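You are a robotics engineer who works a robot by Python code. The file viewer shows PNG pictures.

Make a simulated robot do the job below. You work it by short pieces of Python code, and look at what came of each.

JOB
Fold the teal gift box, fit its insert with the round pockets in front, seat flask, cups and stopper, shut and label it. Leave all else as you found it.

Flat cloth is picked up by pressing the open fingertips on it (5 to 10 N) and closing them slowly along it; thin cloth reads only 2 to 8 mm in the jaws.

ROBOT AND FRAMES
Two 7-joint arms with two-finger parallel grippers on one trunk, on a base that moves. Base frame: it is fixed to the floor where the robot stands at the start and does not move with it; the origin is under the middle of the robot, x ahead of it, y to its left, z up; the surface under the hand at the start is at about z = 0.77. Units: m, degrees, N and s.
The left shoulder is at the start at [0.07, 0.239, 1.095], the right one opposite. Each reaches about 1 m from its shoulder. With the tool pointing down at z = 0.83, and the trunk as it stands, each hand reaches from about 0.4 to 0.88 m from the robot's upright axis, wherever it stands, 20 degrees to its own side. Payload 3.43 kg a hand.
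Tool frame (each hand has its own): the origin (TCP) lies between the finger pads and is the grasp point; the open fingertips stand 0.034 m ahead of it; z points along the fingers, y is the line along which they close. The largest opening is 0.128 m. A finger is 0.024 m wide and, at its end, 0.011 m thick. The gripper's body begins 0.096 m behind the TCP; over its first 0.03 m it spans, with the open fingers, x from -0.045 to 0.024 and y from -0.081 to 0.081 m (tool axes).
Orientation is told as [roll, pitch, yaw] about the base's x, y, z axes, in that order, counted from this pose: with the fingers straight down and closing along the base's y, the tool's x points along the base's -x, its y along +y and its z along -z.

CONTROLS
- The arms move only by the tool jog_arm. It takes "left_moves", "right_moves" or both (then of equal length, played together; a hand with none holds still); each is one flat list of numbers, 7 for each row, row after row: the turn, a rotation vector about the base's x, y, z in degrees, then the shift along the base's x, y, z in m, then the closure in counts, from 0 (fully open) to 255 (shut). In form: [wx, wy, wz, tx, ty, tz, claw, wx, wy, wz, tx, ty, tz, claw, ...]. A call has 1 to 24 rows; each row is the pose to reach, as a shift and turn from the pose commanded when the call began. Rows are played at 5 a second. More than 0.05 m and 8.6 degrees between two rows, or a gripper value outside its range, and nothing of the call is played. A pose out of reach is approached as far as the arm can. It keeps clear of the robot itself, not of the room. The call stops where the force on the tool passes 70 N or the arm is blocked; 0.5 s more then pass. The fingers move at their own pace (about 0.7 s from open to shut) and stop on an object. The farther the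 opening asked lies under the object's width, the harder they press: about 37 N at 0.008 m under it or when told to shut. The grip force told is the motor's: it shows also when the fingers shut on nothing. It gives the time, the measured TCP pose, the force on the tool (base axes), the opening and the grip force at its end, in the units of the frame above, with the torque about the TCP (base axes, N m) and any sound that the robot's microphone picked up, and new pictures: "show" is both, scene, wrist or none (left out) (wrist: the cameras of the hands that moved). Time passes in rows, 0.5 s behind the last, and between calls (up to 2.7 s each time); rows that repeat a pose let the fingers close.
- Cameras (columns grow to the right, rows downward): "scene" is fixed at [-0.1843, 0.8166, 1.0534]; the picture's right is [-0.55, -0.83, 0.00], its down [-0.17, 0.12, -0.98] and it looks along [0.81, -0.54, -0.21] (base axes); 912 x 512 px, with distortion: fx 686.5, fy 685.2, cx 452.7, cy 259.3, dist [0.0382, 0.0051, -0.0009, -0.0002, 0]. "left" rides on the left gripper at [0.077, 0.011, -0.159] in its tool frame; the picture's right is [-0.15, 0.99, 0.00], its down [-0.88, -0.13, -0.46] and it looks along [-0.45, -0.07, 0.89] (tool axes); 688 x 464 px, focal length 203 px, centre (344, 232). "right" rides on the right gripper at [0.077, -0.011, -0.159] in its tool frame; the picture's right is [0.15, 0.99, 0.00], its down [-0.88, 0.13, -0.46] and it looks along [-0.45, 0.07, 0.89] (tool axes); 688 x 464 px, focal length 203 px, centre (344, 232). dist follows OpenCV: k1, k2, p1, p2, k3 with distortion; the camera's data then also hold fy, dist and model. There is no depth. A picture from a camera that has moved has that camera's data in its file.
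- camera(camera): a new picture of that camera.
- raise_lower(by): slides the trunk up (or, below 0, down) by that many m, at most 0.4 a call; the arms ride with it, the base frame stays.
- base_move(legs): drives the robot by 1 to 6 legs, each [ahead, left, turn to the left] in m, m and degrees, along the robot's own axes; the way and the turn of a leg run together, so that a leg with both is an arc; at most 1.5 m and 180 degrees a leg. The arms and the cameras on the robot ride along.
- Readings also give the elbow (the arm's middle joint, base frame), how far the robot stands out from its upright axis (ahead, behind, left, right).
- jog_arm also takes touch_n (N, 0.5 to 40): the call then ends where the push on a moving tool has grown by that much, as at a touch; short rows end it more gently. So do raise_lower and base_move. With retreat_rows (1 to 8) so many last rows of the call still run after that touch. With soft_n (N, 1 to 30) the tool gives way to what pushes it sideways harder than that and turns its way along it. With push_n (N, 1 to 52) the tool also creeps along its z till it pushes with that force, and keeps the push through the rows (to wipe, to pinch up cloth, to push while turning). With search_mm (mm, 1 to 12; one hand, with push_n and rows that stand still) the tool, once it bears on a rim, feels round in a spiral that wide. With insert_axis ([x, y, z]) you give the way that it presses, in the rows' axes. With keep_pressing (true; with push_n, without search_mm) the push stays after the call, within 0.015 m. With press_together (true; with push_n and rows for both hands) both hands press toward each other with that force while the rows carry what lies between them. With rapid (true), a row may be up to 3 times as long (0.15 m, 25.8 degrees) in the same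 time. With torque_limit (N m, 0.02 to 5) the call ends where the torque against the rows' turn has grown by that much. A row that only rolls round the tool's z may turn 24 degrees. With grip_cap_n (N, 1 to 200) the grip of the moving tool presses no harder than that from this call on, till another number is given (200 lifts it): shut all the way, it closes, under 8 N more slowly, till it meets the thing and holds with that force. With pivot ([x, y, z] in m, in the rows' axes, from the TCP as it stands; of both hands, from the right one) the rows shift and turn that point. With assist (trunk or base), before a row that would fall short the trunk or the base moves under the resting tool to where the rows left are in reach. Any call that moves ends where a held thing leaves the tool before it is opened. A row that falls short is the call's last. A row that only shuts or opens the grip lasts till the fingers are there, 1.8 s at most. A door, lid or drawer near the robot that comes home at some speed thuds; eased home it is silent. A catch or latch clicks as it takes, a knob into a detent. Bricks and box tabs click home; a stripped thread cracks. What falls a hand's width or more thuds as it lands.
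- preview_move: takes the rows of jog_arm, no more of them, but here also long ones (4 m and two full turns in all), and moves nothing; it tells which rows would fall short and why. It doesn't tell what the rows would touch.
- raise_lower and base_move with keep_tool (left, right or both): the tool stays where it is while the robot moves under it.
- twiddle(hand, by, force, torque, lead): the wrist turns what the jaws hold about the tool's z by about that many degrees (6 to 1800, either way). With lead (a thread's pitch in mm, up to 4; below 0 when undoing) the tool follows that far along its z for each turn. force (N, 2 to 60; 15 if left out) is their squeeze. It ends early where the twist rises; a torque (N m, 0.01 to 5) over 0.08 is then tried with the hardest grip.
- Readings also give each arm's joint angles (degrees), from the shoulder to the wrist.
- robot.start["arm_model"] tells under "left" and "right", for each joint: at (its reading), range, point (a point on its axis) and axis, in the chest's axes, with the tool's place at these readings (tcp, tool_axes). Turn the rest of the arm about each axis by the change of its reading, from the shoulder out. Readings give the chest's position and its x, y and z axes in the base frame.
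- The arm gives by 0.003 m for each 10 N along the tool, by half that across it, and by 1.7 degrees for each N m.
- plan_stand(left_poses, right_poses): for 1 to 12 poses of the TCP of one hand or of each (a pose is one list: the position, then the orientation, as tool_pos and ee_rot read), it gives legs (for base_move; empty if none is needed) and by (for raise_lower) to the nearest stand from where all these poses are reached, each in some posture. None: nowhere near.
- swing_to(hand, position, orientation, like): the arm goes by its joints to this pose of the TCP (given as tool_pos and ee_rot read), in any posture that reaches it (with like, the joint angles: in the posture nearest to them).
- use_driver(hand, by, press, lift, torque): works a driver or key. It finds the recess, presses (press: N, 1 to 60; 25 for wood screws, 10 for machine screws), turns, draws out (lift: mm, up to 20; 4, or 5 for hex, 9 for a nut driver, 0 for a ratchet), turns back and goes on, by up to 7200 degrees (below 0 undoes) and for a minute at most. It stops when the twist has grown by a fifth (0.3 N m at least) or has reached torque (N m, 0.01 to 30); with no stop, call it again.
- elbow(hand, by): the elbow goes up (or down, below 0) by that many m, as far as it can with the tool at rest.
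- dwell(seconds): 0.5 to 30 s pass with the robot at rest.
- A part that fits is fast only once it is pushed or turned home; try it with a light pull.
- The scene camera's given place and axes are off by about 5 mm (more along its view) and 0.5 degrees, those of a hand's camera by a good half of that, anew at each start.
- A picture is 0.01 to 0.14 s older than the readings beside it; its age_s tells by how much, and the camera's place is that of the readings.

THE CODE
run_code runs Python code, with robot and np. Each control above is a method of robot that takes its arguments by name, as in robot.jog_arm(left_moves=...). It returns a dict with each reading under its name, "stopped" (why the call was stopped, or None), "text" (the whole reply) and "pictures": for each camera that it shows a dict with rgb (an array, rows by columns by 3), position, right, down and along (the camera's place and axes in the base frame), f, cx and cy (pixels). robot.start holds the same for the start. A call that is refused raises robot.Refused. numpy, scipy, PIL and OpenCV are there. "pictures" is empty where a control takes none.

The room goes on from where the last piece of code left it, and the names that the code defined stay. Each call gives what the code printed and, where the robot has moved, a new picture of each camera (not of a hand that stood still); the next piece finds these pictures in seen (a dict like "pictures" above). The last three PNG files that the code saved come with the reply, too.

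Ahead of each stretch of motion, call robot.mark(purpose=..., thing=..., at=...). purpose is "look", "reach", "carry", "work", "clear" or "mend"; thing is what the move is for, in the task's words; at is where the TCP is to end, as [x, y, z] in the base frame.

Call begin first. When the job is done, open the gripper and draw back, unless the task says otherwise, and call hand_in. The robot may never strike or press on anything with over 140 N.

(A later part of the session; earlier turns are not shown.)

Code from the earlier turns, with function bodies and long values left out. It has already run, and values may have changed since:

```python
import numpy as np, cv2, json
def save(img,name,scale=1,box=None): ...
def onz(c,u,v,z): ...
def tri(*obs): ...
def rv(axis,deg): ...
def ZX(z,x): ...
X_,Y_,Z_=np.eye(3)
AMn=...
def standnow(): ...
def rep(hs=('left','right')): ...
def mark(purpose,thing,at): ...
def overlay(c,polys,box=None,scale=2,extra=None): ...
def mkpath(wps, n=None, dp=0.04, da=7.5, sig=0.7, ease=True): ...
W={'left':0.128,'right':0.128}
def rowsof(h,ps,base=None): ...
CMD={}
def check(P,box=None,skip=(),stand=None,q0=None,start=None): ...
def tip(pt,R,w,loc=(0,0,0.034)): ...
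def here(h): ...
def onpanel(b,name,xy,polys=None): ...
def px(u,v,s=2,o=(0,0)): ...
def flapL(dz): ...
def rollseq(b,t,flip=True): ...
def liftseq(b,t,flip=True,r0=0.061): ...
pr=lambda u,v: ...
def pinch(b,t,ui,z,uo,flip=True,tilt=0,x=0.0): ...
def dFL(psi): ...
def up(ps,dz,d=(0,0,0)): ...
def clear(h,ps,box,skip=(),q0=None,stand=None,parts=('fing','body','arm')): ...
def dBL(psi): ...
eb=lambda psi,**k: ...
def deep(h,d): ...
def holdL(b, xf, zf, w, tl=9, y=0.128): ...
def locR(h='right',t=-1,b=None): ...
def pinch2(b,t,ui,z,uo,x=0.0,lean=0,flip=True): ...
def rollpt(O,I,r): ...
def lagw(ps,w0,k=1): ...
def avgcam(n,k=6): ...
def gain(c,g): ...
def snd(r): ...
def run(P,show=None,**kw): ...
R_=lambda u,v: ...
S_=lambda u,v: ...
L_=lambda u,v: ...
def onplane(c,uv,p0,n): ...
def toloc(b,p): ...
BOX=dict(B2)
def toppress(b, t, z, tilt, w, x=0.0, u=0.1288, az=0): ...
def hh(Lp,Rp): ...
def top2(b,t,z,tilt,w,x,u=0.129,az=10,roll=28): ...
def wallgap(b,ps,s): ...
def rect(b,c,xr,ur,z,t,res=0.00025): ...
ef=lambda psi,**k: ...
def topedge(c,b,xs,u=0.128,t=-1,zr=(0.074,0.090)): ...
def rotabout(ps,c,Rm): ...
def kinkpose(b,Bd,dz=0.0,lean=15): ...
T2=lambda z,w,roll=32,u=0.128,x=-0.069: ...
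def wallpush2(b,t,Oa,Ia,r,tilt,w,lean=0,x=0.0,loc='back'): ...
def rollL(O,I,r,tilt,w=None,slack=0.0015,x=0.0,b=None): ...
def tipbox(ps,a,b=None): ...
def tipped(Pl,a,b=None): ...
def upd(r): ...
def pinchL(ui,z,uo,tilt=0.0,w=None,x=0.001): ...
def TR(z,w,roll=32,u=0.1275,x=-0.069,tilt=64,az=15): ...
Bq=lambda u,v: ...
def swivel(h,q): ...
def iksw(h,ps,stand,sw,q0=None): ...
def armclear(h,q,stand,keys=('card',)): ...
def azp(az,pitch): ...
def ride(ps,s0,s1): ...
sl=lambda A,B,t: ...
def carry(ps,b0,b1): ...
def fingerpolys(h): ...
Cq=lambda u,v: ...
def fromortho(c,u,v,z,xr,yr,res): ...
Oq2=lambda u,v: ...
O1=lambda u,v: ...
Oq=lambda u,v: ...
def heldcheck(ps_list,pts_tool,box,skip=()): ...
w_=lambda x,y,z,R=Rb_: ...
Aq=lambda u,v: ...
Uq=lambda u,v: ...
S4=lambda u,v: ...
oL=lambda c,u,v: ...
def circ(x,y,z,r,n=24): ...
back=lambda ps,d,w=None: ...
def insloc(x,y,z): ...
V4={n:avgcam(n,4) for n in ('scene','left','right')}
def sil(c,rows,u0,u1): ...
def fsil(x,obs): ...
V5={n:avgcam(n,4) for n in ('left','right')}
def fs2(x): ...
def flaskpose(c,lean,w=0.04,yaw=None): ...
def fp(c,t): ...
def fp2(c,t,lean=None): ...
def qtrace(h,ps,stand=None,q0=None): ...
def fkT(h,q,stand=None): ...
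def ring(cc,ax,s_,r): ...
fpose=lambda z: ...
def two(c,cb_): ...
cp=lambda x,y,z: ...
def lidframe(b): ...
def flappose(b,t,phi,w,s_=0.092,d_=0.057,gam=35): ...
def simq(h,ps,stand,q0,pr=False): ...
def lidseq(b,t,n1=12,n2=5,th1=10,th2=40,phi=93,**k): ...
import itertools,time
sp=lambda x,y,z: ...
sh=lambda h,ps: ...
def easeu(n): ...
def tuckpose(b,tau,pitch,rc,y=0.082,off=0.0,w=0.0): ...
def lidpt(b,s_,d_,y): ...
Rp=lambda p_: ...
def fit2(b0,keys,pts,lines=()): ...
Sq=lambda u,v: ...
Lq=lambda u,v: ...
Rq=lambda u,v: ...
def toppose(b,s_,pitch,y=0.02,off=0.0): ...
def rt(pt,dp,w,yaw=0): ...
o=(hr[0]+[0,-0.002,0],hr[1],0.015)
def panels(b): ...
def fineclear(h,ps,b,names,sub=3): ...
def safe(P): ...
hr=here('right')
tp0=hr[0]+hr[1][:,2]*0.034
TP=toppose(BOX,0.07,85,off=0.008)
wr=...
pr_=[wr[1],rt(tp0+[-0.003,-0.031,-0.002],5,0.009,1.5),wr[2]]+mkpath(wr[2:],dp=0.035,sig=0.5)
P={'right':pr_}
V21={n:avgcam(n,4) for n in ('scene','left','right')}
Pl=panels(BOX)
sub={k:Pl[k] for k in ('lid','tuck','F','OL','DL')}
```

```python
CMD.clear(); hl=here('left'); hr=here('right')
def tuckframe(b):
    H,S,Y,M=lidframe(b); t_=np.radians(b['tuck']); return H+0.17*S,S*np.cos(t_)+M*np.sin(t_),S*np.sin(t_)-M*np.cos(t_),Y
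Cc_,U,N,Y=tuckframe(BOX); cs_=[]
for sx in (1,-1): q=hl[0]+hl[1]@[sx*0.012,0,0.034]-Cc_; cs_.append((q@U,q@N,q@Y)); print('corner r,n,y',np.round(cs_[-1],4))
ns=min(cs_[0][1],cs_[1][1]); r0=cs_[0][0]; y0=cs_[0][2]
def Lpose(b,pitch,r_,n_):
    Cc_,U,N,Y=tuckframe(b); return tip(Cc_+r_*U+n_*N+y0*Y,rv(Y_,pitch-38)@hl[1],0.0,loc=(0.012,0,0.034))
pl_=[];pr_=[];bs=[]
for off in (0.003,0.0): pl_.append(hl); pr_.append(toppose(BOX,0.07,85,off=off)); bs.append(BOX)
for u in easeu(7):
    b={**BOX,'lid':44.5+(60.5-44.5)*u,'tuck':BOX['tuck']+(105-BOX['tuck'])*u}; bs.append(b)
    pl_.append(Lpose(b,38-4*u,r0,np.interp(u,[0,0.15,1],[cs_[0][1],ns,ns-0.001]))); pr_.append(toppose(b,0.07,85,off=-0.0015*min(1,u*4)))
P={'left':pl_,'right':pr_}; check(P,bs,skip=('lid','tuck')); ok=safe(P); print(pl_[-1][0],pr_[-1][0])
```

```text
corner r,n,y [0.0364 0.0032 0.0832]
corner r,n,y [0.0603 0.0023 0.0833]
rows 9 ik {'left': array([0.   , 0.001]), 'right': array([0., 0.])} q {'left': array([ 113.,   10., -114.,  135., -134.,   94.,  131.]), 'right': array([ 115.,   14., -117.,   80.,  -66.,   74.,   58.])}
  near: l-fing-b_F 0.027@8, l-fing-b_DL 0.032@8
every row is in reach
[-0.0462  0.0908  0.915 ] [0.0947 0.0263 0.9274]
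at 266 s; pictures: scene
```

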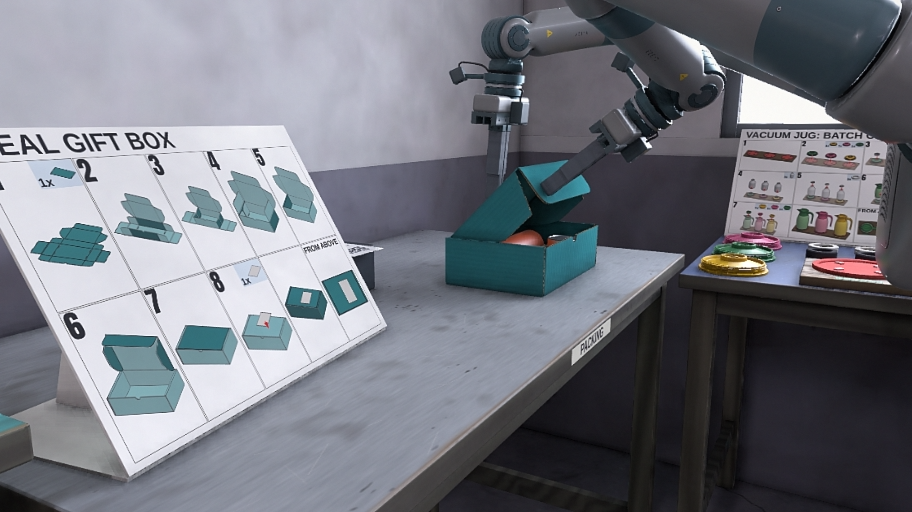

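```python
mark('work','lid',pr_[-1][0])
r=run(P); rep()
BOX.update(lid=60.5,tuck=105)
V22={n:avgcam(n,4) for n in ('scene','left','right')}
Pl=panels(BOX); sub={k:Pl[k] for k in ('lid','tuck','F','OL','DL')}
save(overlay(V22['left'],sub,(260,90,600,290),3),'a.png'); save(overlay(V22['scene'],{},(500,170,615,270),10),'b.png'); save(overlay(V22['scene'],sub,(435,135,625,305),6),'c.png')
```

```text
t 268.6 stopped: None []
  l p [-0.0483  0.0908  0.9159] z [ 0.829 -0.012 -0.559] x [ 0.559 -0.007  0.829] F [-4.7 -0.8  2.5] M [-0.04 -0.01 -0.04] w 0.0 g 10.6 q [ 113.   10. -114.  136. -134.   95.  131.]
  r p [0.0956 0.0251 0.9291] z [ 0.089  0.001 -0.996] x [ 0.996 -0.009  0.089] F [3.5 0.1 2.3] M [ 0.01 -0.04 -0.03] w 0.0 g 28.3 q [ 115.   14. -116.   80.  -66.   74.   58.]
at 269 s; pictures: scene, right, left, a.png, b.png, c.png
```

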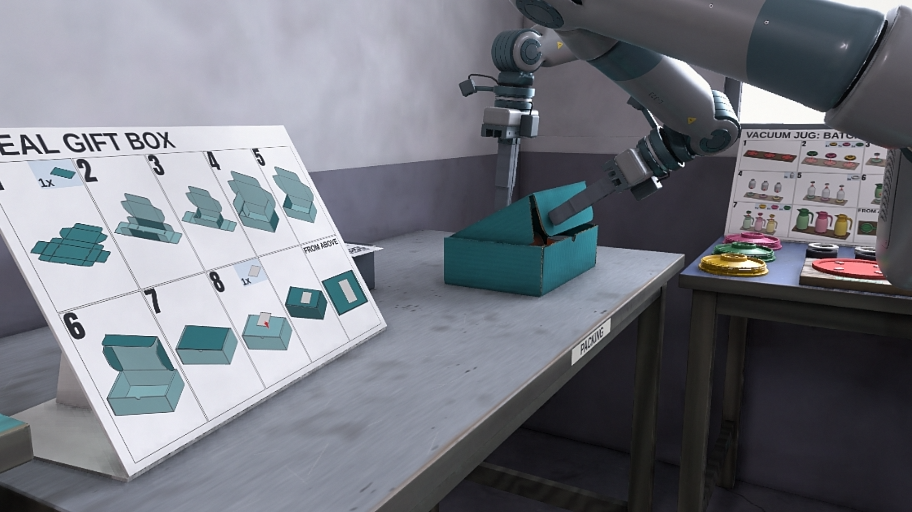

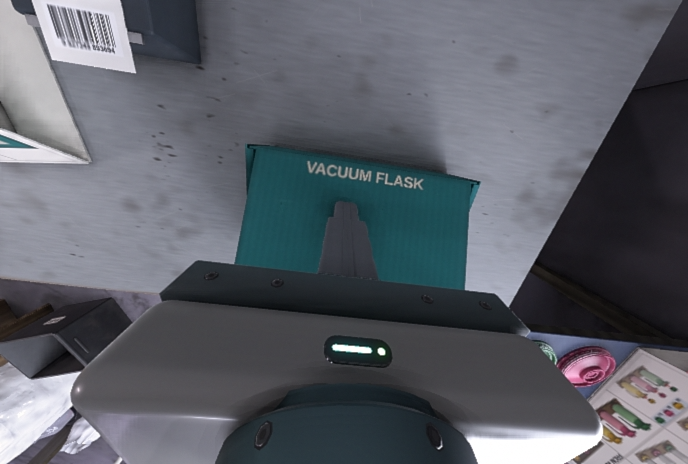

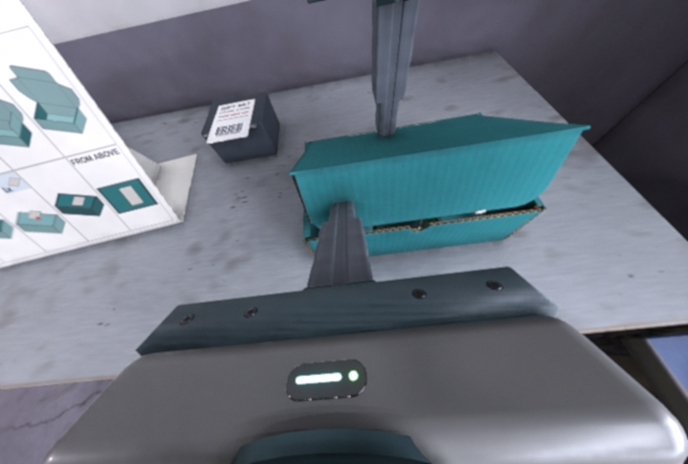

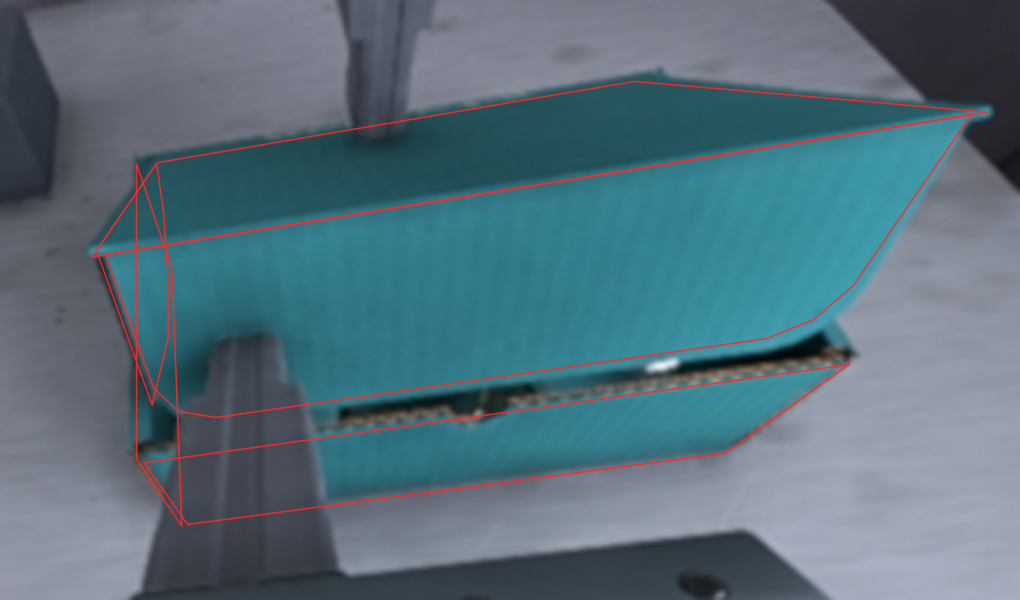

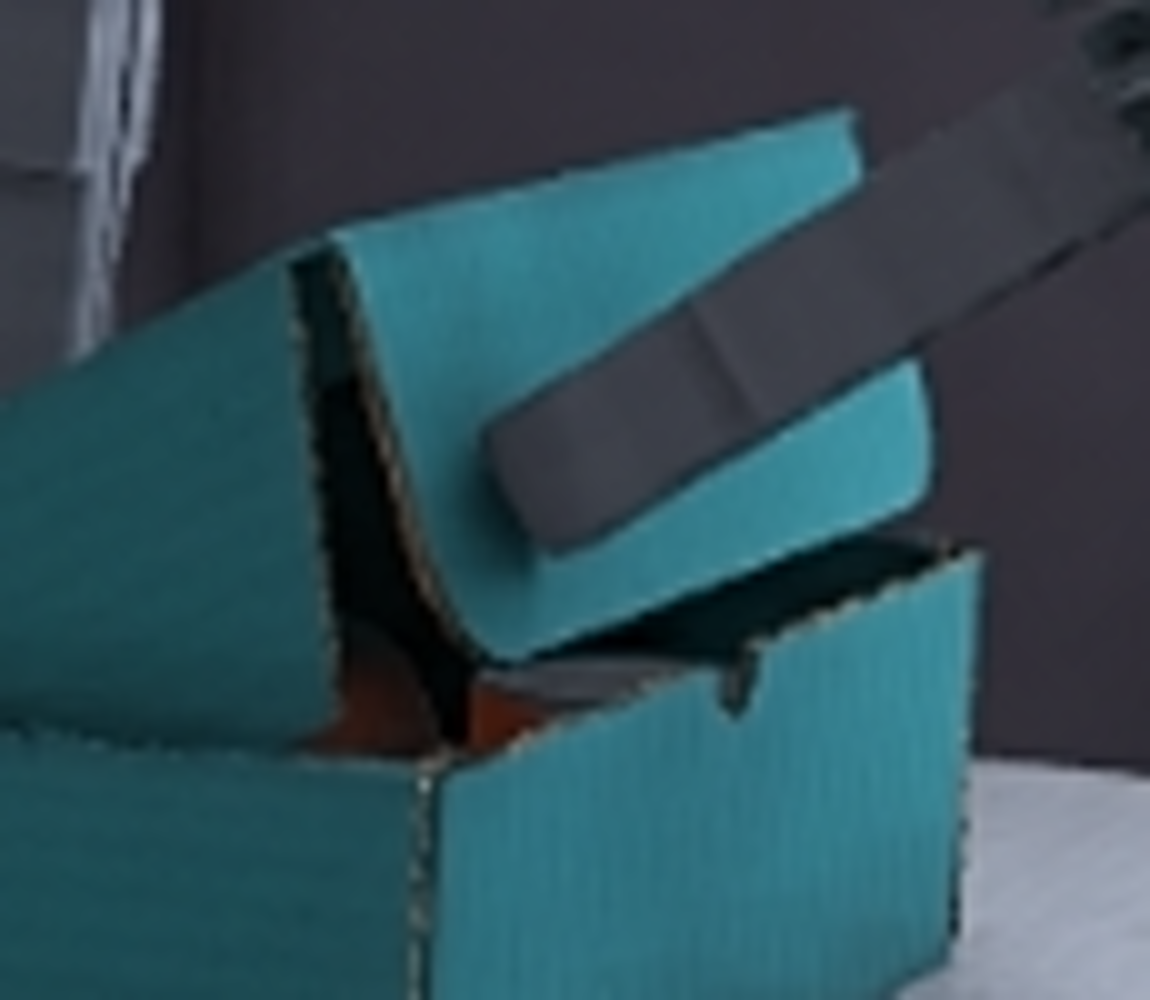

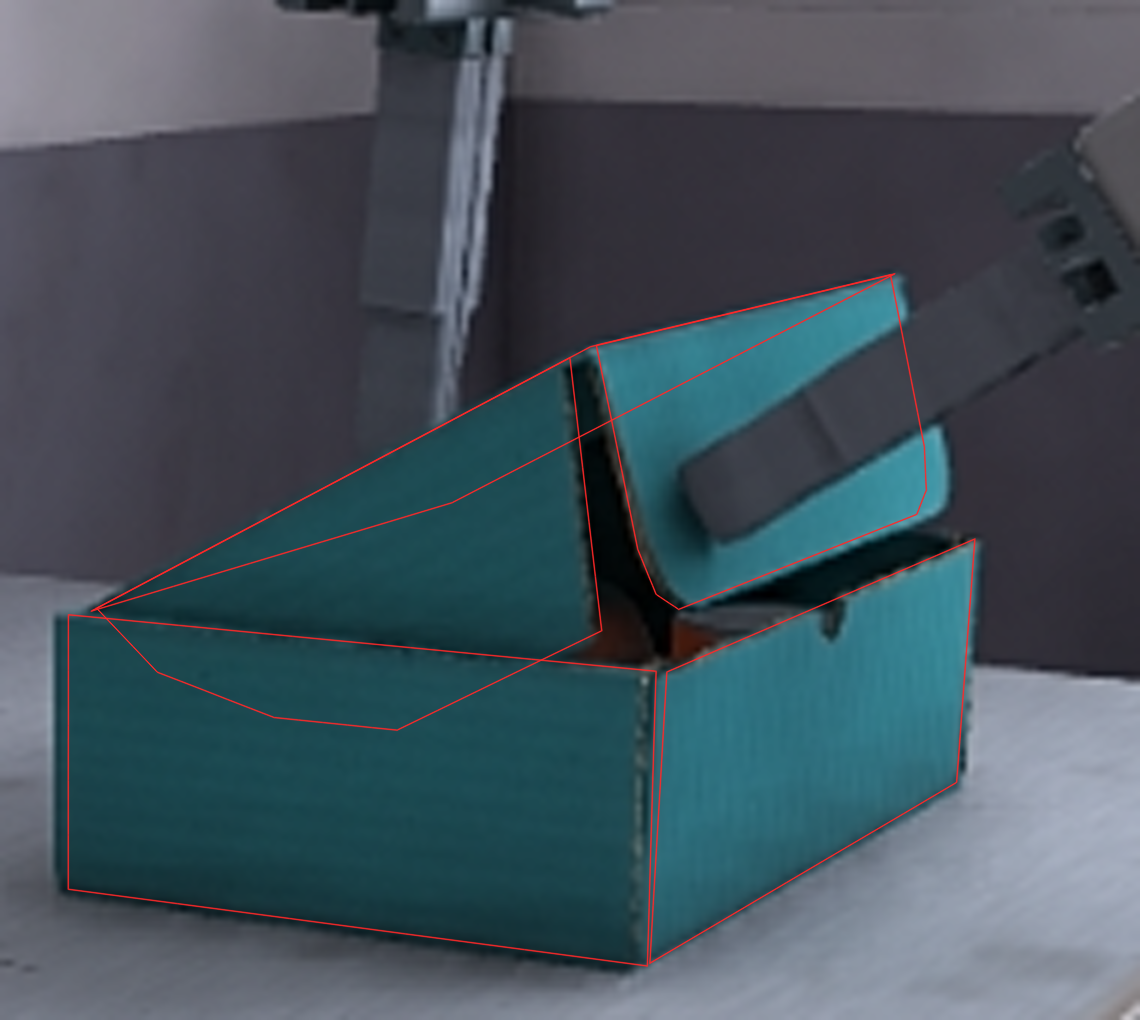

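```python
s,l=V22['scene'],V22['left']; S10=lambda u,v:px(u,v,10,(500,170))
pts=[(s,'OL',(0.0885,0.133),Sq(62,890)),(s,'OL',(-0.0885,0.133),Sq(640,968)),(s,'F',(-0.1655,0.131),S10(437,772)),(s,'F',(-0.1655,-0.131),S10(972,550)),
 (s,'lid',(0.3365,0.123),S10(330,238)),(s,'lid',(0.3365,-0.123),S10(852,112)),(s,'DL',(0.305,0.191),S10(333,722)),
 (l,'lid',(0.3365,0.124),Lq(91,250)),(l,'lid',(0.3365,-0.124),Lq(991,112)),(l,'F',(-0.1655,-0.131),Lq(848,354)),(l,'F',(-0.1655,0.131),Lq(141,452))]
ln=[(c_,'tuck',(0.409,0.1),(0.409,-0.1),uv) for c_,uv in ((s,S10(520,658)),(s,S10(880,524)),(l,Lq(340,408)),(l,Lq(770,346)))]+[(l,'F',(-0.1655,0.1),(-0.1655,-0.1),uv) for uv in (Lq(360,421),Lq(700,372))]
B3=fit2(BOX,['x','y','yaw','lid','tuck','F'],pts,ln)
def entry(b):
    H,S,Y,M=lidframe(b); Cc_,U,N,Y=tuckframe(b); T=Cc_+0.0735*U; Fw=onpanel(b,'F',(-0.1655,0))
    rho=np.linalg.norm(T-H); print('rho %.4f wall %.4f gap(faces) %.4f tip above wall %.4f'%(rho,np.linalg.norm(Fw-H),np.linalg.norm(Fw-H)-rho-0.003,T[2]-Fw[2]))
entry(B3)
Pl=panels(B3); sub={k:Pl[k] for k in ('lid','tuck','F','OL','DL')}
save(overlay(s,sub,(500,170,615,270),10),'b.png'); save(overlay(l,sub,(280,140,600,270),4),'a.png')
```

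```text
{'x': 0.0629, 'y': 0.0052, 'yaw': -0.7011, 'lid': 60.9973, 'tuck': 100.1168, 'F': 89.5603} res [-0.7 -0.1  0.  -0.1 -0.3 -0.6 -1.4 -0.4 -0.3 -0.6 -1.1 -0.2  0.3 -1.5  0.5  1.6 -0.1  0.3 -0.8  0.6  1.6 -0.3  0.1  0.9  0.4 -0.5 -0.3 -1.2]
rho 0.1730 wall 0.1739 gap(faces) -0.0020 tip above wall 0.0104
at 269 s; pictures: b.png, a.png
```

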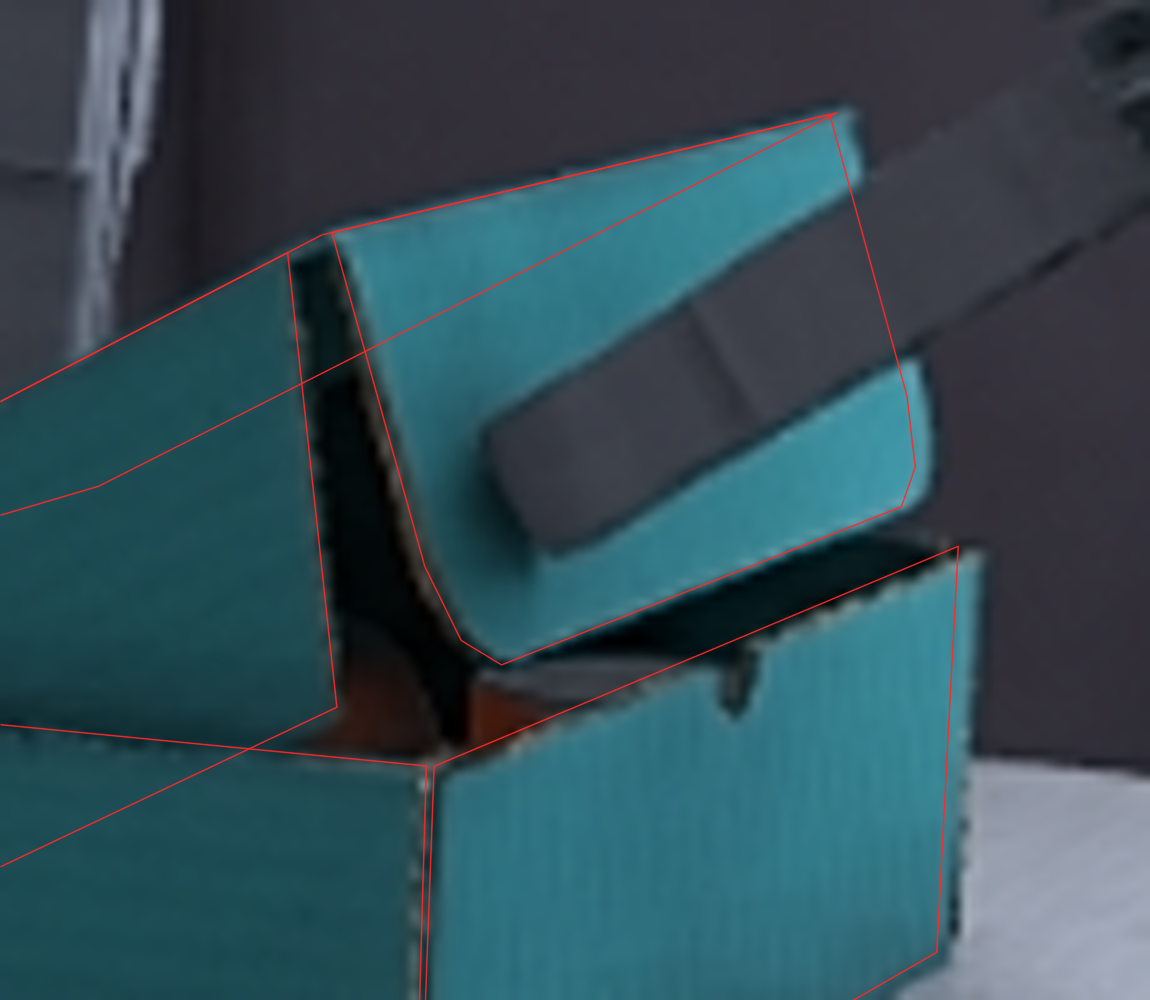

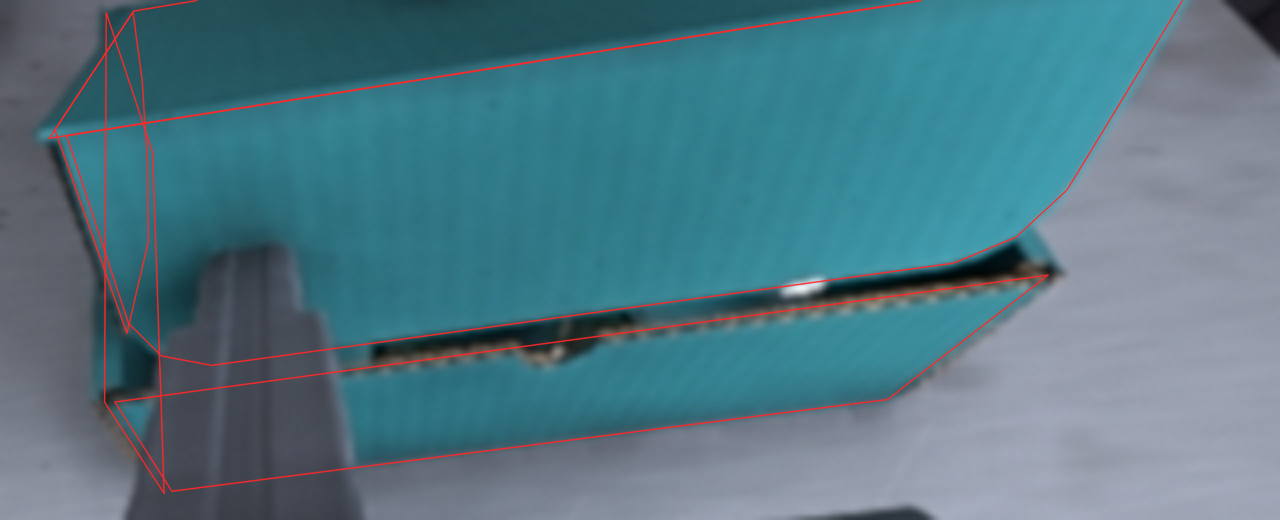

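```python
BOX.update(B3); CMD.clear(); hl=here('left'); hr=here('right')
Cc_,U,N,Y=tuckframe(BOX); q=hl[0]+hl[1]@[0.012,0,0.034]-Cc_; r0,ns,y0=q@U,q@N,q@Y; print(r0,ns,y0)
H,S,Y,M=lidframe(BOX); q=hr[0]+hr[1]@[-0.012,0,0.034]-H; s0_,m0,yr=q@S,q@M,q@Y; print(s0_,m0,yr)
def Lp(b,r_,n_,dp=0): Cc_,U,N,Y=tuckframe(b); return tip(Cc_+r_*U+n_*N+y0*Y,rv(Y_,dp)@hl[1],0.0,loc=(0.012,0,0.034))
def Rq_(b,s_,m_,y=None): H,S,Y,M=lidframe(b); return tip(H+s_*S+m_*M+(yr if y is None else y)*Y,hr[1],0.0,loc=(-0.012,0,0.034))
pl_=[];pr_=[]
for u,lead in ((0.15,0.0014),(0.5,0.002),(0.85,0.0022),(1,0.0022)):
    b={**BOX,'lid':BOX['lid']+0.5*u,'tuck':BOX['tuck']+7.5*u}
    pl_.append(Lp(b,r0,ns-0.0004*u)); pr_.append(Rq_(b,s0_+0.001*u,m0+lead))
P={'left':pl_,'right':pr_}; assert safe(P)
mark('work','lid tuck',pl_[-1][0])
r=run(P); rep()
BOX.update(lid=BOX['lid']+0.8,tuck=107)
V23={n:avgcam(n,4) for n in ('scene','left')}; s,l=V23['scene'],V23['left']
Pl=panels(BOX); sub={k:Pl[k] for k in ('lid','tuck','F','OL','DL')}
save(overlay(s,sub,(500,170,615,270),10),'b.png'); save(overlay(l,sub,(280,110,610,270),4),'a.png'); save(overlay(s,sub,(435,135,625,305),6),'c.png')
```

```text
0.035633099099047015 0.0032624910375987754 0.08411114612273951
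0.0721945249082884 -0.0013878942728954551 0.020329481848025133
every row is in reach
t 269.6 stopped: None []
  l p [-0.0439  0.0912  0.9131] z [ 0.828 -0.012 -0.561] x [ 0.561 -0.007  0.828] F [-5.  -1.4  0.7] M [-0.01  0.   -0.06] w 0.0 g 10.2 q [ 112.   10. -114.  136. -134.   95.  130.]
  r p [0.0954 0.026  0.9258] z [ 0.092 -0.002 -0.996] x [ 0.996 -0.008  0.092] F [5.7 0.1 4.2] M [-0.03 -0.16  0.  ] w 0.0 g 28.1 q [ 116.   14. -116.   81.  -67.   74.   59.]
at 270 s; pictures: scene, left, b.png, a.png, c.png
```

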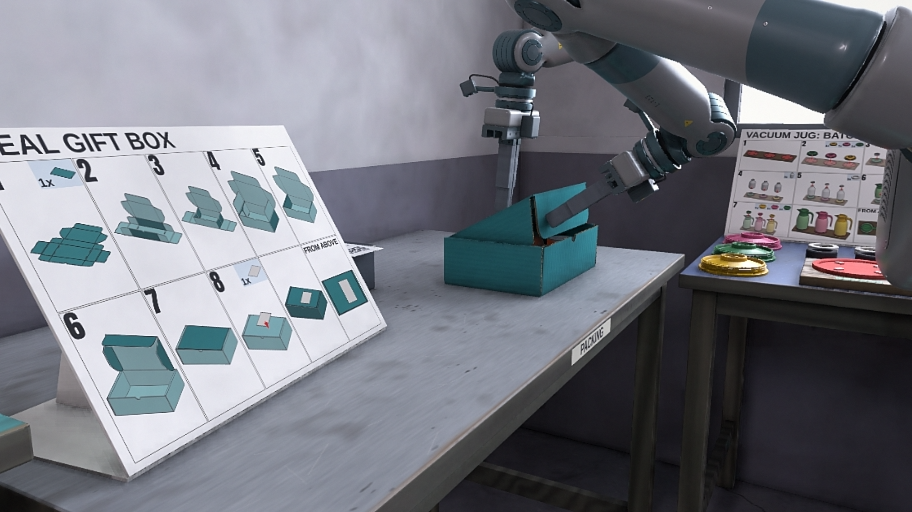

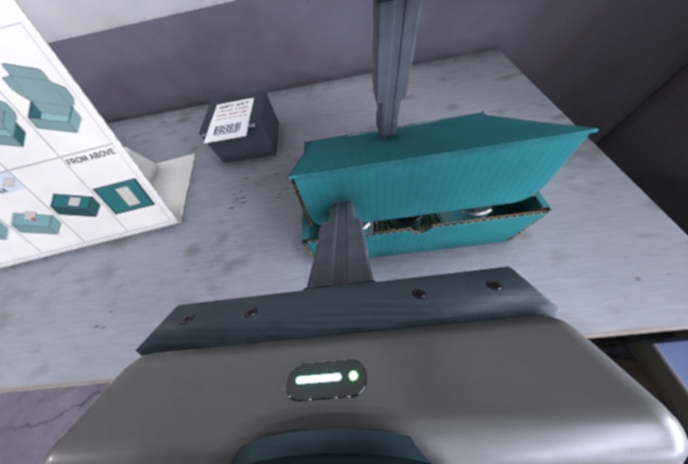

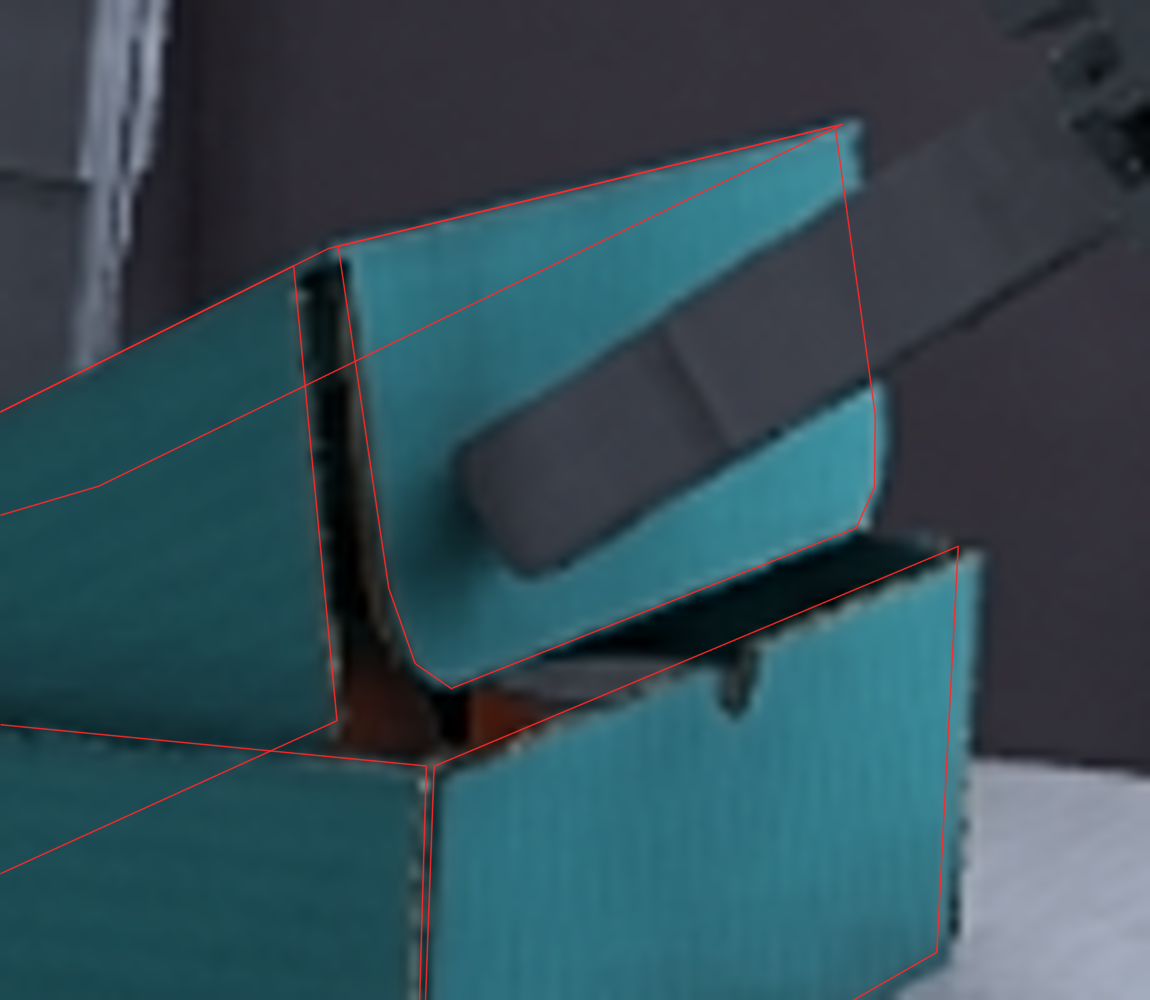

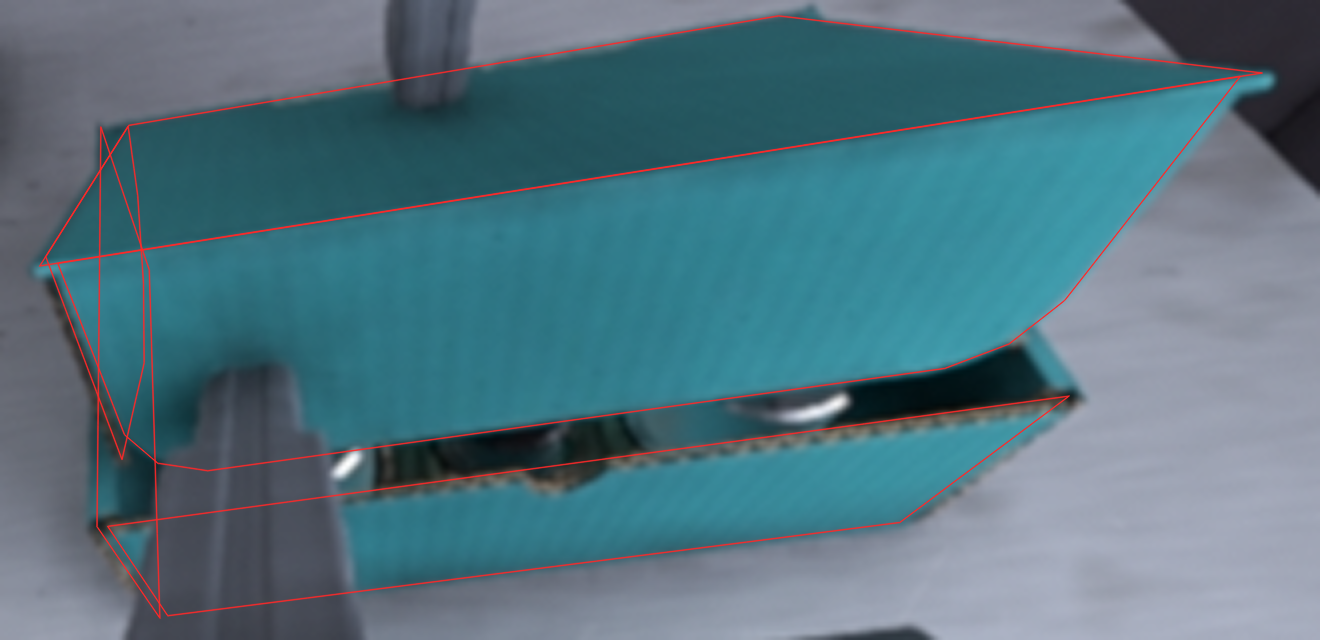

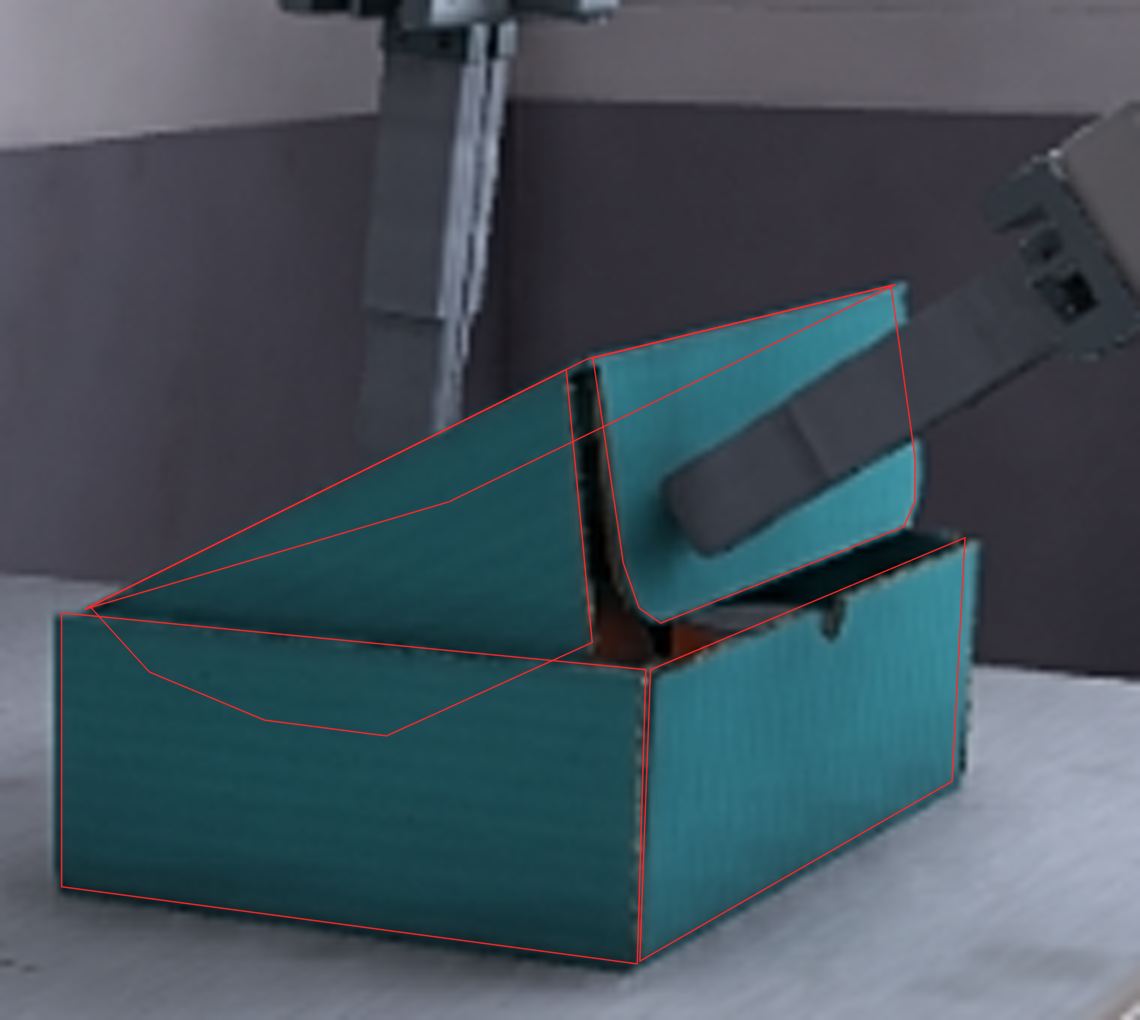

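```python
la,lb,rc_=V4['left'],V5['left'],V21['right']
P2=lambda u,v:px(u,v,2); P4=lambda u,v:px(u,v,4,(230,100)); P17=lambda u,v:px(u,v,1.7)
print('FL',tri((la,*P2(701,337)),(lb,*P4(497,333)),(rc_,*P17(140,148))))
print('FR',tri((la,*P2(853,314)),(lb,*P4(889,278)),(rc_,*P17(267,166))))
for nm,uv in (('FL',P2(701,337)),('FR',P2(853,314)),('BL',P2(667,91)),('BR',P2(831,58)),('barL',P2(671,294)),('barR',P2(873,261))): print(nm,onz(la,*uv,0.855))
def level(pitch,yaw=0,roll=-90): return rv(Z_,yaw)@rv(Y_,pitch)@rv(X_,-roll)@ZX(X_,Z_)
print(level(2).round(2))
st=standnow()
for nm,ps_ in (('pick',tip([0.22,0.283,0.855],level(2),0.01)),('pre',tip([0.17,0.283,0.857],level(2),0.01)),('place',tip([0.022,0.005,0.877],level(9.5),0.01))):
    for q0 in ([100,10,-110,100,-150,50,50],[70,10,-80,100,-20,-50,-100]):
        for sw in (-40,-15,10,40):
            q,e=iksw('left',ps_,st,sw,np.array(q0,float)); print(nm,sw,q.round(0),'e%.3f'%e,np.round(swivel('left',q),2))
```

```text
FL (array([0.202 , 0.3224, 0.8554]), [array([0.2, 1. ]), array([0. , 0.2]), array([-0.7, -1.5])])
FR (array([0.2019, 0.2459, 0.8555]), [array([0.2, 0.5]), array([-0.1, -0.2]), array([-0.1, -0.4])])
FL [0.2031 0.3225 0.855 ]
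FR [0.2025 0.2458 0.855 ]
BL [0.3183 0.3225 0.855 ]
BR [0.3182 0.2451 0.855 ]
barL [0.2264 0.3346 0.855 ]
barR [0.2259 0.234  0.855 ]
[[ 0.   -0.03  1.  ]
 [-1.   -0.    0.  ]
 [ 0.   -1.   -0.03]]
pick -40 [ 110.   15. -144.  106. -161.   80.   48.] e0.079 [49.83  0.52  0.28]
pick -15 [ 110.   15. -144.  106. -161.   80.   48.] e0.079 [49.83  0.52  0.28]
pick 10 [ 110.   15. -144.  106. -161.   80.   48.] e0.079 [49.83  0.52  0.28]
pick 40 [ 110.   15. -144.  106. -161.   80.   48.] e0.079 [49.83  0.52  0.28]
pick -40 [  69.   41.  -93.  107.  -22.  -68. -169.] e0.000 [0.6  0.51 0.28]
pick -15 [  69.   41.  -93.  107.  -22.  -68. -169.] e0.000 [0.62 0.51 0.28]
pick 10 [  78.   40. -105.  107.  -20.  -71. -161.] e0.000 [10.    0.51  0.28]
pick 40 [ 100.   28. -139.  107.  -13.  -79. -135.] e0.000 [40.    0.51  0.28]
pre -40 [ 111.   15. -144.  115. -161.   89.   51.] e0.080 [49.37  0.47  0.3 ]
pre -15 [ 111.   15. -144.  115. -161.   89.   51.] e0.080 [49.37  0.47  0.3 ]
pre 10 [ 111.   15. -144.  115. -161.   89.   51.] e0.080 [49.37  0.47  0.3 ]
pre 40 [ 111.   15. -144.  115. -161.   89.   51.] e0.080 [49.37  0.47  0.3 ]
pre -40 [  70.   44.  -96.  116.  -23.  -75. -169.] e0.000 [2.36 0.47 0.3 ]
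pre -15 [  70.   44.  -96.  116.  -23.  -75. -169.] e0.000 [2.39 0.47 0.3 ]
pre 10 [  77.   42. -107.  116.  -22.  -78. -162.] e0.000 [10.    0.47  0.3 ]
pre 40 [ 101.   30. -140.  116.  -14.  -86. -136.] e0.000 [40.    0.47  0.3 ]
place -40 [ 102.   -8. -125.  121. -156.  112.   48.] e0.001 [34.61  0.44  0.31]
place -15 [ 102.   -8. -125.  121. -156.  112.   48.] e0.000 [34.75  0.44  0.31]
place 10 [ 102.   -8. -125.  121. -156.  112.   48.] e0.000 [34.88  0.44  0.31]
place 40 [ 105.  -11. -128.  121. -152.  110.   53.] e0.000 [40.    0.44  0.31]
place -40 [ 102.   -8. -125.  121.   24. -112. -132.] e0.001 [34.55  0.44  0.31]
place -15 [ 102.   -8. -125.  121.   24. -112. -132.] e0.000 [34.68  0.44  0.31]
place 10 [ 102.   -8. -125.  121.   24. -112. -132.] e0.000 [34.82  0.44  0.31]
place 40 [ 105.  -11. -128.  121.   28. -110. -127.] e0.000 [40.    0.44  0.31]
at 270 s; pictures: none, as the robot has not moved
```

```python
def margin(h,q): m=AMn[h]; return min((q-m['rg'][:,0]).min(),(m['rg'][:,1]-q).min())
def lab_poses(yaw,roll,pp=2,pl=9.5):
    Rk=rv(Y_,pp)@level(0,yaw,roll); Rl=rv(Y_,pl)@level(0,yaw,roll)
    return tip([0.17,0.295,0.857],Rk,0.01),tip([0.217,0.284,0.855],Rk,0.01),tip([0.02,0.005,0.877],Rl,0.01)
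t0=time.time()
for stand in [st,(-0.70,0.10,0,1.06),(-0.70,0.28,0,1.06),(-0.70,0.28,0,0.92),(-0.587,0.08,0,0.9),(-0.587,0.08,0,1.3)]:
  for yaw in (0,-15):
    o=[]
    for br,roll,q0 in (('A',-90,[100,10,-110,100,-150,50,50]),('B',90,[75,30,-100,100,-20,-60,20])):
        res_=[]
        for ps_ in lab_poses(yaw,roll)[::2]:
            cand=[]
            for sw in (0,20,40):
                q,e=iksw('left',ps_,stand,sw,np.array(q0,float))
                if e<0.002 and (q[5]>0)==(br=='A'): cand.append((round(margin('left',q)),round(swivel('left',q)[0]),q.round(0).astype(int)[3:]))
            res_.append(max(cand,key=lambda c:c[0]) if cand else None)
        o.append((br,res_))
    print(np.round(stand,2),yaw,o)
print(time.time()-t0)
```

```text
[-0.59  0.08  0.16  1.06] 0 [('A', [None, (5, 40, array([ 121, -152,  110,   53]))]), ('B', [(28, 0, array([116, -24, -73,   9])), (3, -28, array([ 121,  -25, -112,  -16]))])]
[-0.59  0.08  0.16  1.06] -15 [('A', [(3, -69, array([ 114, -161,   40,  -85])), None]), ('B', [(30, 0, array([114, -28, -48,  11])), (14, 0, array([ 128,  -10, -101,    9]))])]
[-0.7   0.1   0.    1.06] 0 [('A', [None, (7, 40, array([ 103, -157,   93,   43]))]), ('B', [(49, 0, array([ 95, -21, -61,  12])), (17, 20, array([103,  11, -98,  27]))])]
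[-0.7   0.1   0.    1.06] -15 [('A', [(3, -67, array([  93, -161,   31,  -84])), None]), ('B', [(51, 0, array([ 93, -28, -38,  17])), (33, 0, array([110,  -6, -82,   9]))])]
[-0.7   0.28  0.    1.06] 0 [('A', [None, None]), ('B', [(38, 0, array([ 85, -16, -72,  12])), (3, -9, array([ 72,  -5, -92,   4]))])]
[-0.7   0.28  0.    1.06] -15 [('A', [None, (3, 39, array([  85, -161,   76,   39]))]), ('B', [(46, 0, array([ 88, -22, -53,  14])), (12, 0, array([ 85,  -2, -81,  10]))])]
[-0.7   0.28  0.    0.92] 0 [('A', [(3, 58, array([  92, -161,   69,   50])), (3, 12, array([  77, -161,   94,    9]))]), ('B', [(40, 0, array([ 92,  -3, -75,   3])), (3, 0, array([ 76,  10, -96,   1]))])]
[-0.7   0.28  0.    0.92] -15 [('A', [None, (7, 40, array([  89, -151,   73,   31]))]), ('B', [(48, 0, array([ 95,  -4, -55,   3])), (13, 0, array([ 89,   9, -84,   1]))])]
[-0.59  0.08  0.    0.9 ] 0 [('A', [None, (11, 40, array([ 125, -140,  104,   42]))]), ('B', [(20, 0, array([124,  -3, -76,   1])), (11, 40, array([ 125,   40, -104,   42]))])]
[-0.59  0.08  0.    0.9 ] -15 [('A', [(3, -55, array([ 122, -161,   59,  -64])), (9, 40, array([ 133, -155,   92,   42]))]), ('B', [(22, 0, array([122,  -3, -51,   1])), (11, 20, array([133,  20, -99,  24]))])]
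[-0.59  0.08  0.    1.3 ] 0 [('A', [None, None]), ('B', [(50, 0, array([ 86, -50, -65,  30])), (10, 0, array([  96,  -19, -105,   27]))])]
[-0.59  0.08  0.    1.3 ] -15 [('A', [(3, -61, array([  84, -161,    1,  -88])), None]), ('B', [(60, 0, array([ 84, -67, -44,  41])), (26, 0, array([102, -32, -89,  24]))])]
28.293939352035522
at 270 s; pictures: none, as the robot has not moved
```

```python
CMD.clear(); hl=here('left'); hr=here('right')
Cc_,U,N,Y=tuckframe(BOX); q=hl[0]+hl[1]@[0.012,0,0.034]-Cc_; r0,ns,y0=q@U,q@N,q@Y; print(r0,ns,y0)
H,S,Y,M=lidframe(BOX); q=hr[0]+hr[1]@[-0.012,0,0.034]-H; s0_,m0,yr=q@S,q@M,q@Y; print(s0_,m0,yr); entry(BOX)
pl_=[];pr_=[];bs=[]
for lid,tk in ((63.2,107),(65.2,106.5),(67.0,106),(68.0,103)):
    b={**BOX,'lid':lid,'tuck':tk}; bs.append(b); pl_.append(Lp(b,r0,ns)); pr_.append(Rq_(b,s0_,m0)); entry(b)
for lid,d,dp in ((69.0,(-0.008,0.002,0.004),2),(71,(-0.016,0.008,0.012),6),(73,(-0.02,0.02,0.024),10)):
    b={**BOX,'lid':lid,'tuck':98}; bs.append(b); e_=pl_[3]; t_=e_[0]+e_[1]@[0,0,0.034]
    pl_.append(tip(t_+d,rv(Y_,dp)@hl[1],0.0)); pr_.append(Rq_(b,s0_,m0-0.0008))
P={'left':pl_,'right':pr_}; q=check(P,bs,skip=('lid','tuck')); ok=safe(P)
print([round((p[0]+p[1]@[-0.012,0,0.034])[2],4) for p in pl_])
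preLab=tip([0.16,0.299,0.865],rv(Y_,3)@level(0,-15,90),0.0)
qB,e=iksw('left',preLab,st,5,np.array([75,30,-100,100,-20,-60,20.])); print(qB.round(0),e)
for t in np.linspace(0,1,9):
    qq=q['left']*(1-t)+qB*t; p,R=fkT('left',qq); print((p+R[:,2]*0.034).round(3),R[:,2].round(2),R[:,0].round(2),clear('left',(p,R,0),{**BOX,'lid':90,'tuck':90},q0=qq)[0][:2])
```

```text
0.03461142985389835 0.00246137495116182 0.08456682606656692
0.0707025761534966 0.0005969529374549283 0.021092016377559628
rho 0.1643 wall 0.1739 gap(faces) 0.0066 tip above wall 0.0058
rho 0.1643 wall 0.1739 gap(faces) 0.0066 tip above wall 0.0018
rho 0.1649 wall 0.1739 gap(faces) 0.0060 tip above wall -0.0039
rho 0.1656 wall 0.1739 gap(faces) 0.0053 tip above wall -0.0090
rho 0.1694 wall 0.1739 gap(faces) 0.0016 tip above wall -0.0114
rows 7 ik {'left': array([0.   , 0.001]), 'right': array([0., 0.])} q {'left': array([ 116.,   15., -110.,  137., -122.,   87.,  125.]), 'right': array([ 114.,   14., -117.,   81.,  -67.,   72.,   60.])}
  near: l-fing-b_F 0.009@3, l-fing-b_DL 0.029@6, l-fing-b_IL 0.034@3
every row is in reach
[np.float64(0.8802), np.float64(0.8746), np.float64(0.8696), np.float64(0.8671), np.float64(0.8713), np.float64(0.8798), np.float64(0.8924)]
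[ 70.  55. -94. 117. -27. -50.  15.] 1.7037095951223244e-15
[-0.042  0.111  0.901] [ 0.72 -0.01 -0.7 ] [ 0.7  -0.01  0.72] [(0.043, 'fing-b_F'), (0.046, 'fing-b_IL')]
[-0.102  0.086  0.832] [ 0.39 -0.17 -0.91] [ 0.91 -0.1   0.41] [(0.066, 'fing-b_F'), (0.07, 'fing-b_tuck')]
[-0.162  0.045  0.813] [ 0.07 -0.4  -0.92] [ 0.97 -0.18  0.15] [(0.118, 'body-b_OL'), (0.119, 'body-b_F')]
[-0.191 -0.001  0.839] [-0.13 -0.66 -0.74] [ 0.98 -0.21  0.01] [(0.108, 'body-b_OL'), (0.109, 'body-b_F')]
[-0.168 -0.03   0.89 ] [-0.13 -0.88 -0.45] [ 0.99 -0.13 -0.03] [(0.09, 'body-b_F'), (0.09, 'body-b_OL')]
[-0.095 -0.023  0.937] [ 0.07 -0.98 -0.17] [ 1.    0.08 -0.04] [(0.057, 'body-b_OL'), (0.058, 'body-b_F')]
[0.008 0.035 0.954] [ 0.41 -0.91  0.02] [ 0.91  0.41 -0.06] [(0.022, 'body-b_OL'), (0.025, 'body-b_F')]
[0.105 0.146 0.929] [ 0.75 -0.66  0.06] [ 0.66  0.75 -0.08] [(0.05, 'body-b_OL'), (0.053, 'body-b_F')]
[0.16  0.299 0.865] [ 0.96 -0.26 -0.05] [ 0.26  0.97 -0.01] [(0.038, 'fing-disp'), (0.069, 'body-card')]
at 270 s; pictures: scene
```

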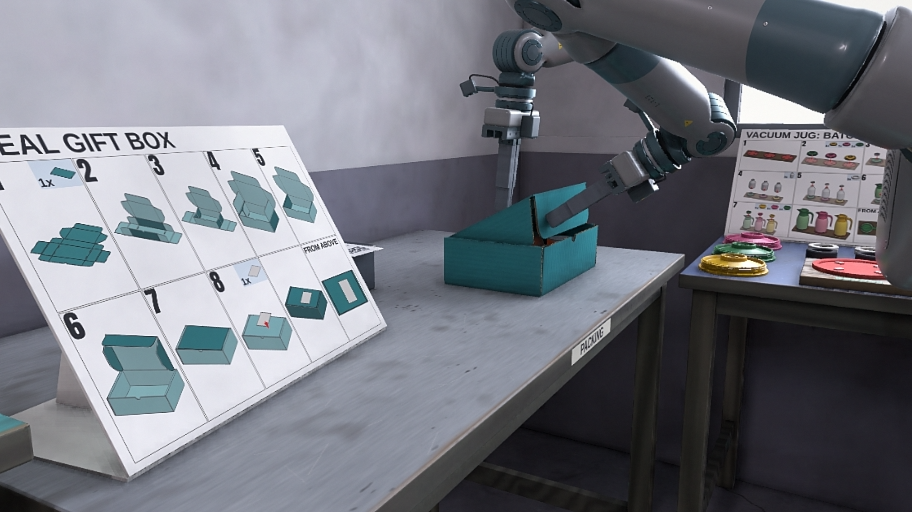

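```python
mark('work','lid',pr_[-1][0])
r=run(P); rep()
BOX.update(lid=73.5,tuck=95)
V24={n:avgcam(n,4) for n in ('scene','left','right')}; s,l=V24['scene'],V24['left']
Pl=panels(BOX); sub={k:Pl[k] for k in ('lid','F','OL')}
save(overlay(l,{},(280,80,610,270),4),'a.png'); save(overlay(s,sub,(435,135,625,305),6),'c.png')
```

```text
t 271.6 stopped: None []
  l p [-0.064   0.1104  0.9237] z [ 0.719 -0.008 -0.695] x [ 0.695 -0.011  0.719] F [ 0.3 -0.1 -0.5] M [-0.01 -0.    0.01] w 0.0 g 10.3 q [ 115.   15. -109.  137. -122.   89.  124.]
  r p [0.0886 0.0267 0.9166] z [ 0.087 -0.001 -0.996] x [ 0.996 -0.008  0.087] F [ 3.4 -0.1  7.2] M [-0.   -0.02 -0.01] w 0.0 g 29.1 q [ 115.   15. -117.   82.  -67.   73.   60.]
at 272 s; pictures: scene, right, left, a.png, c.png
```

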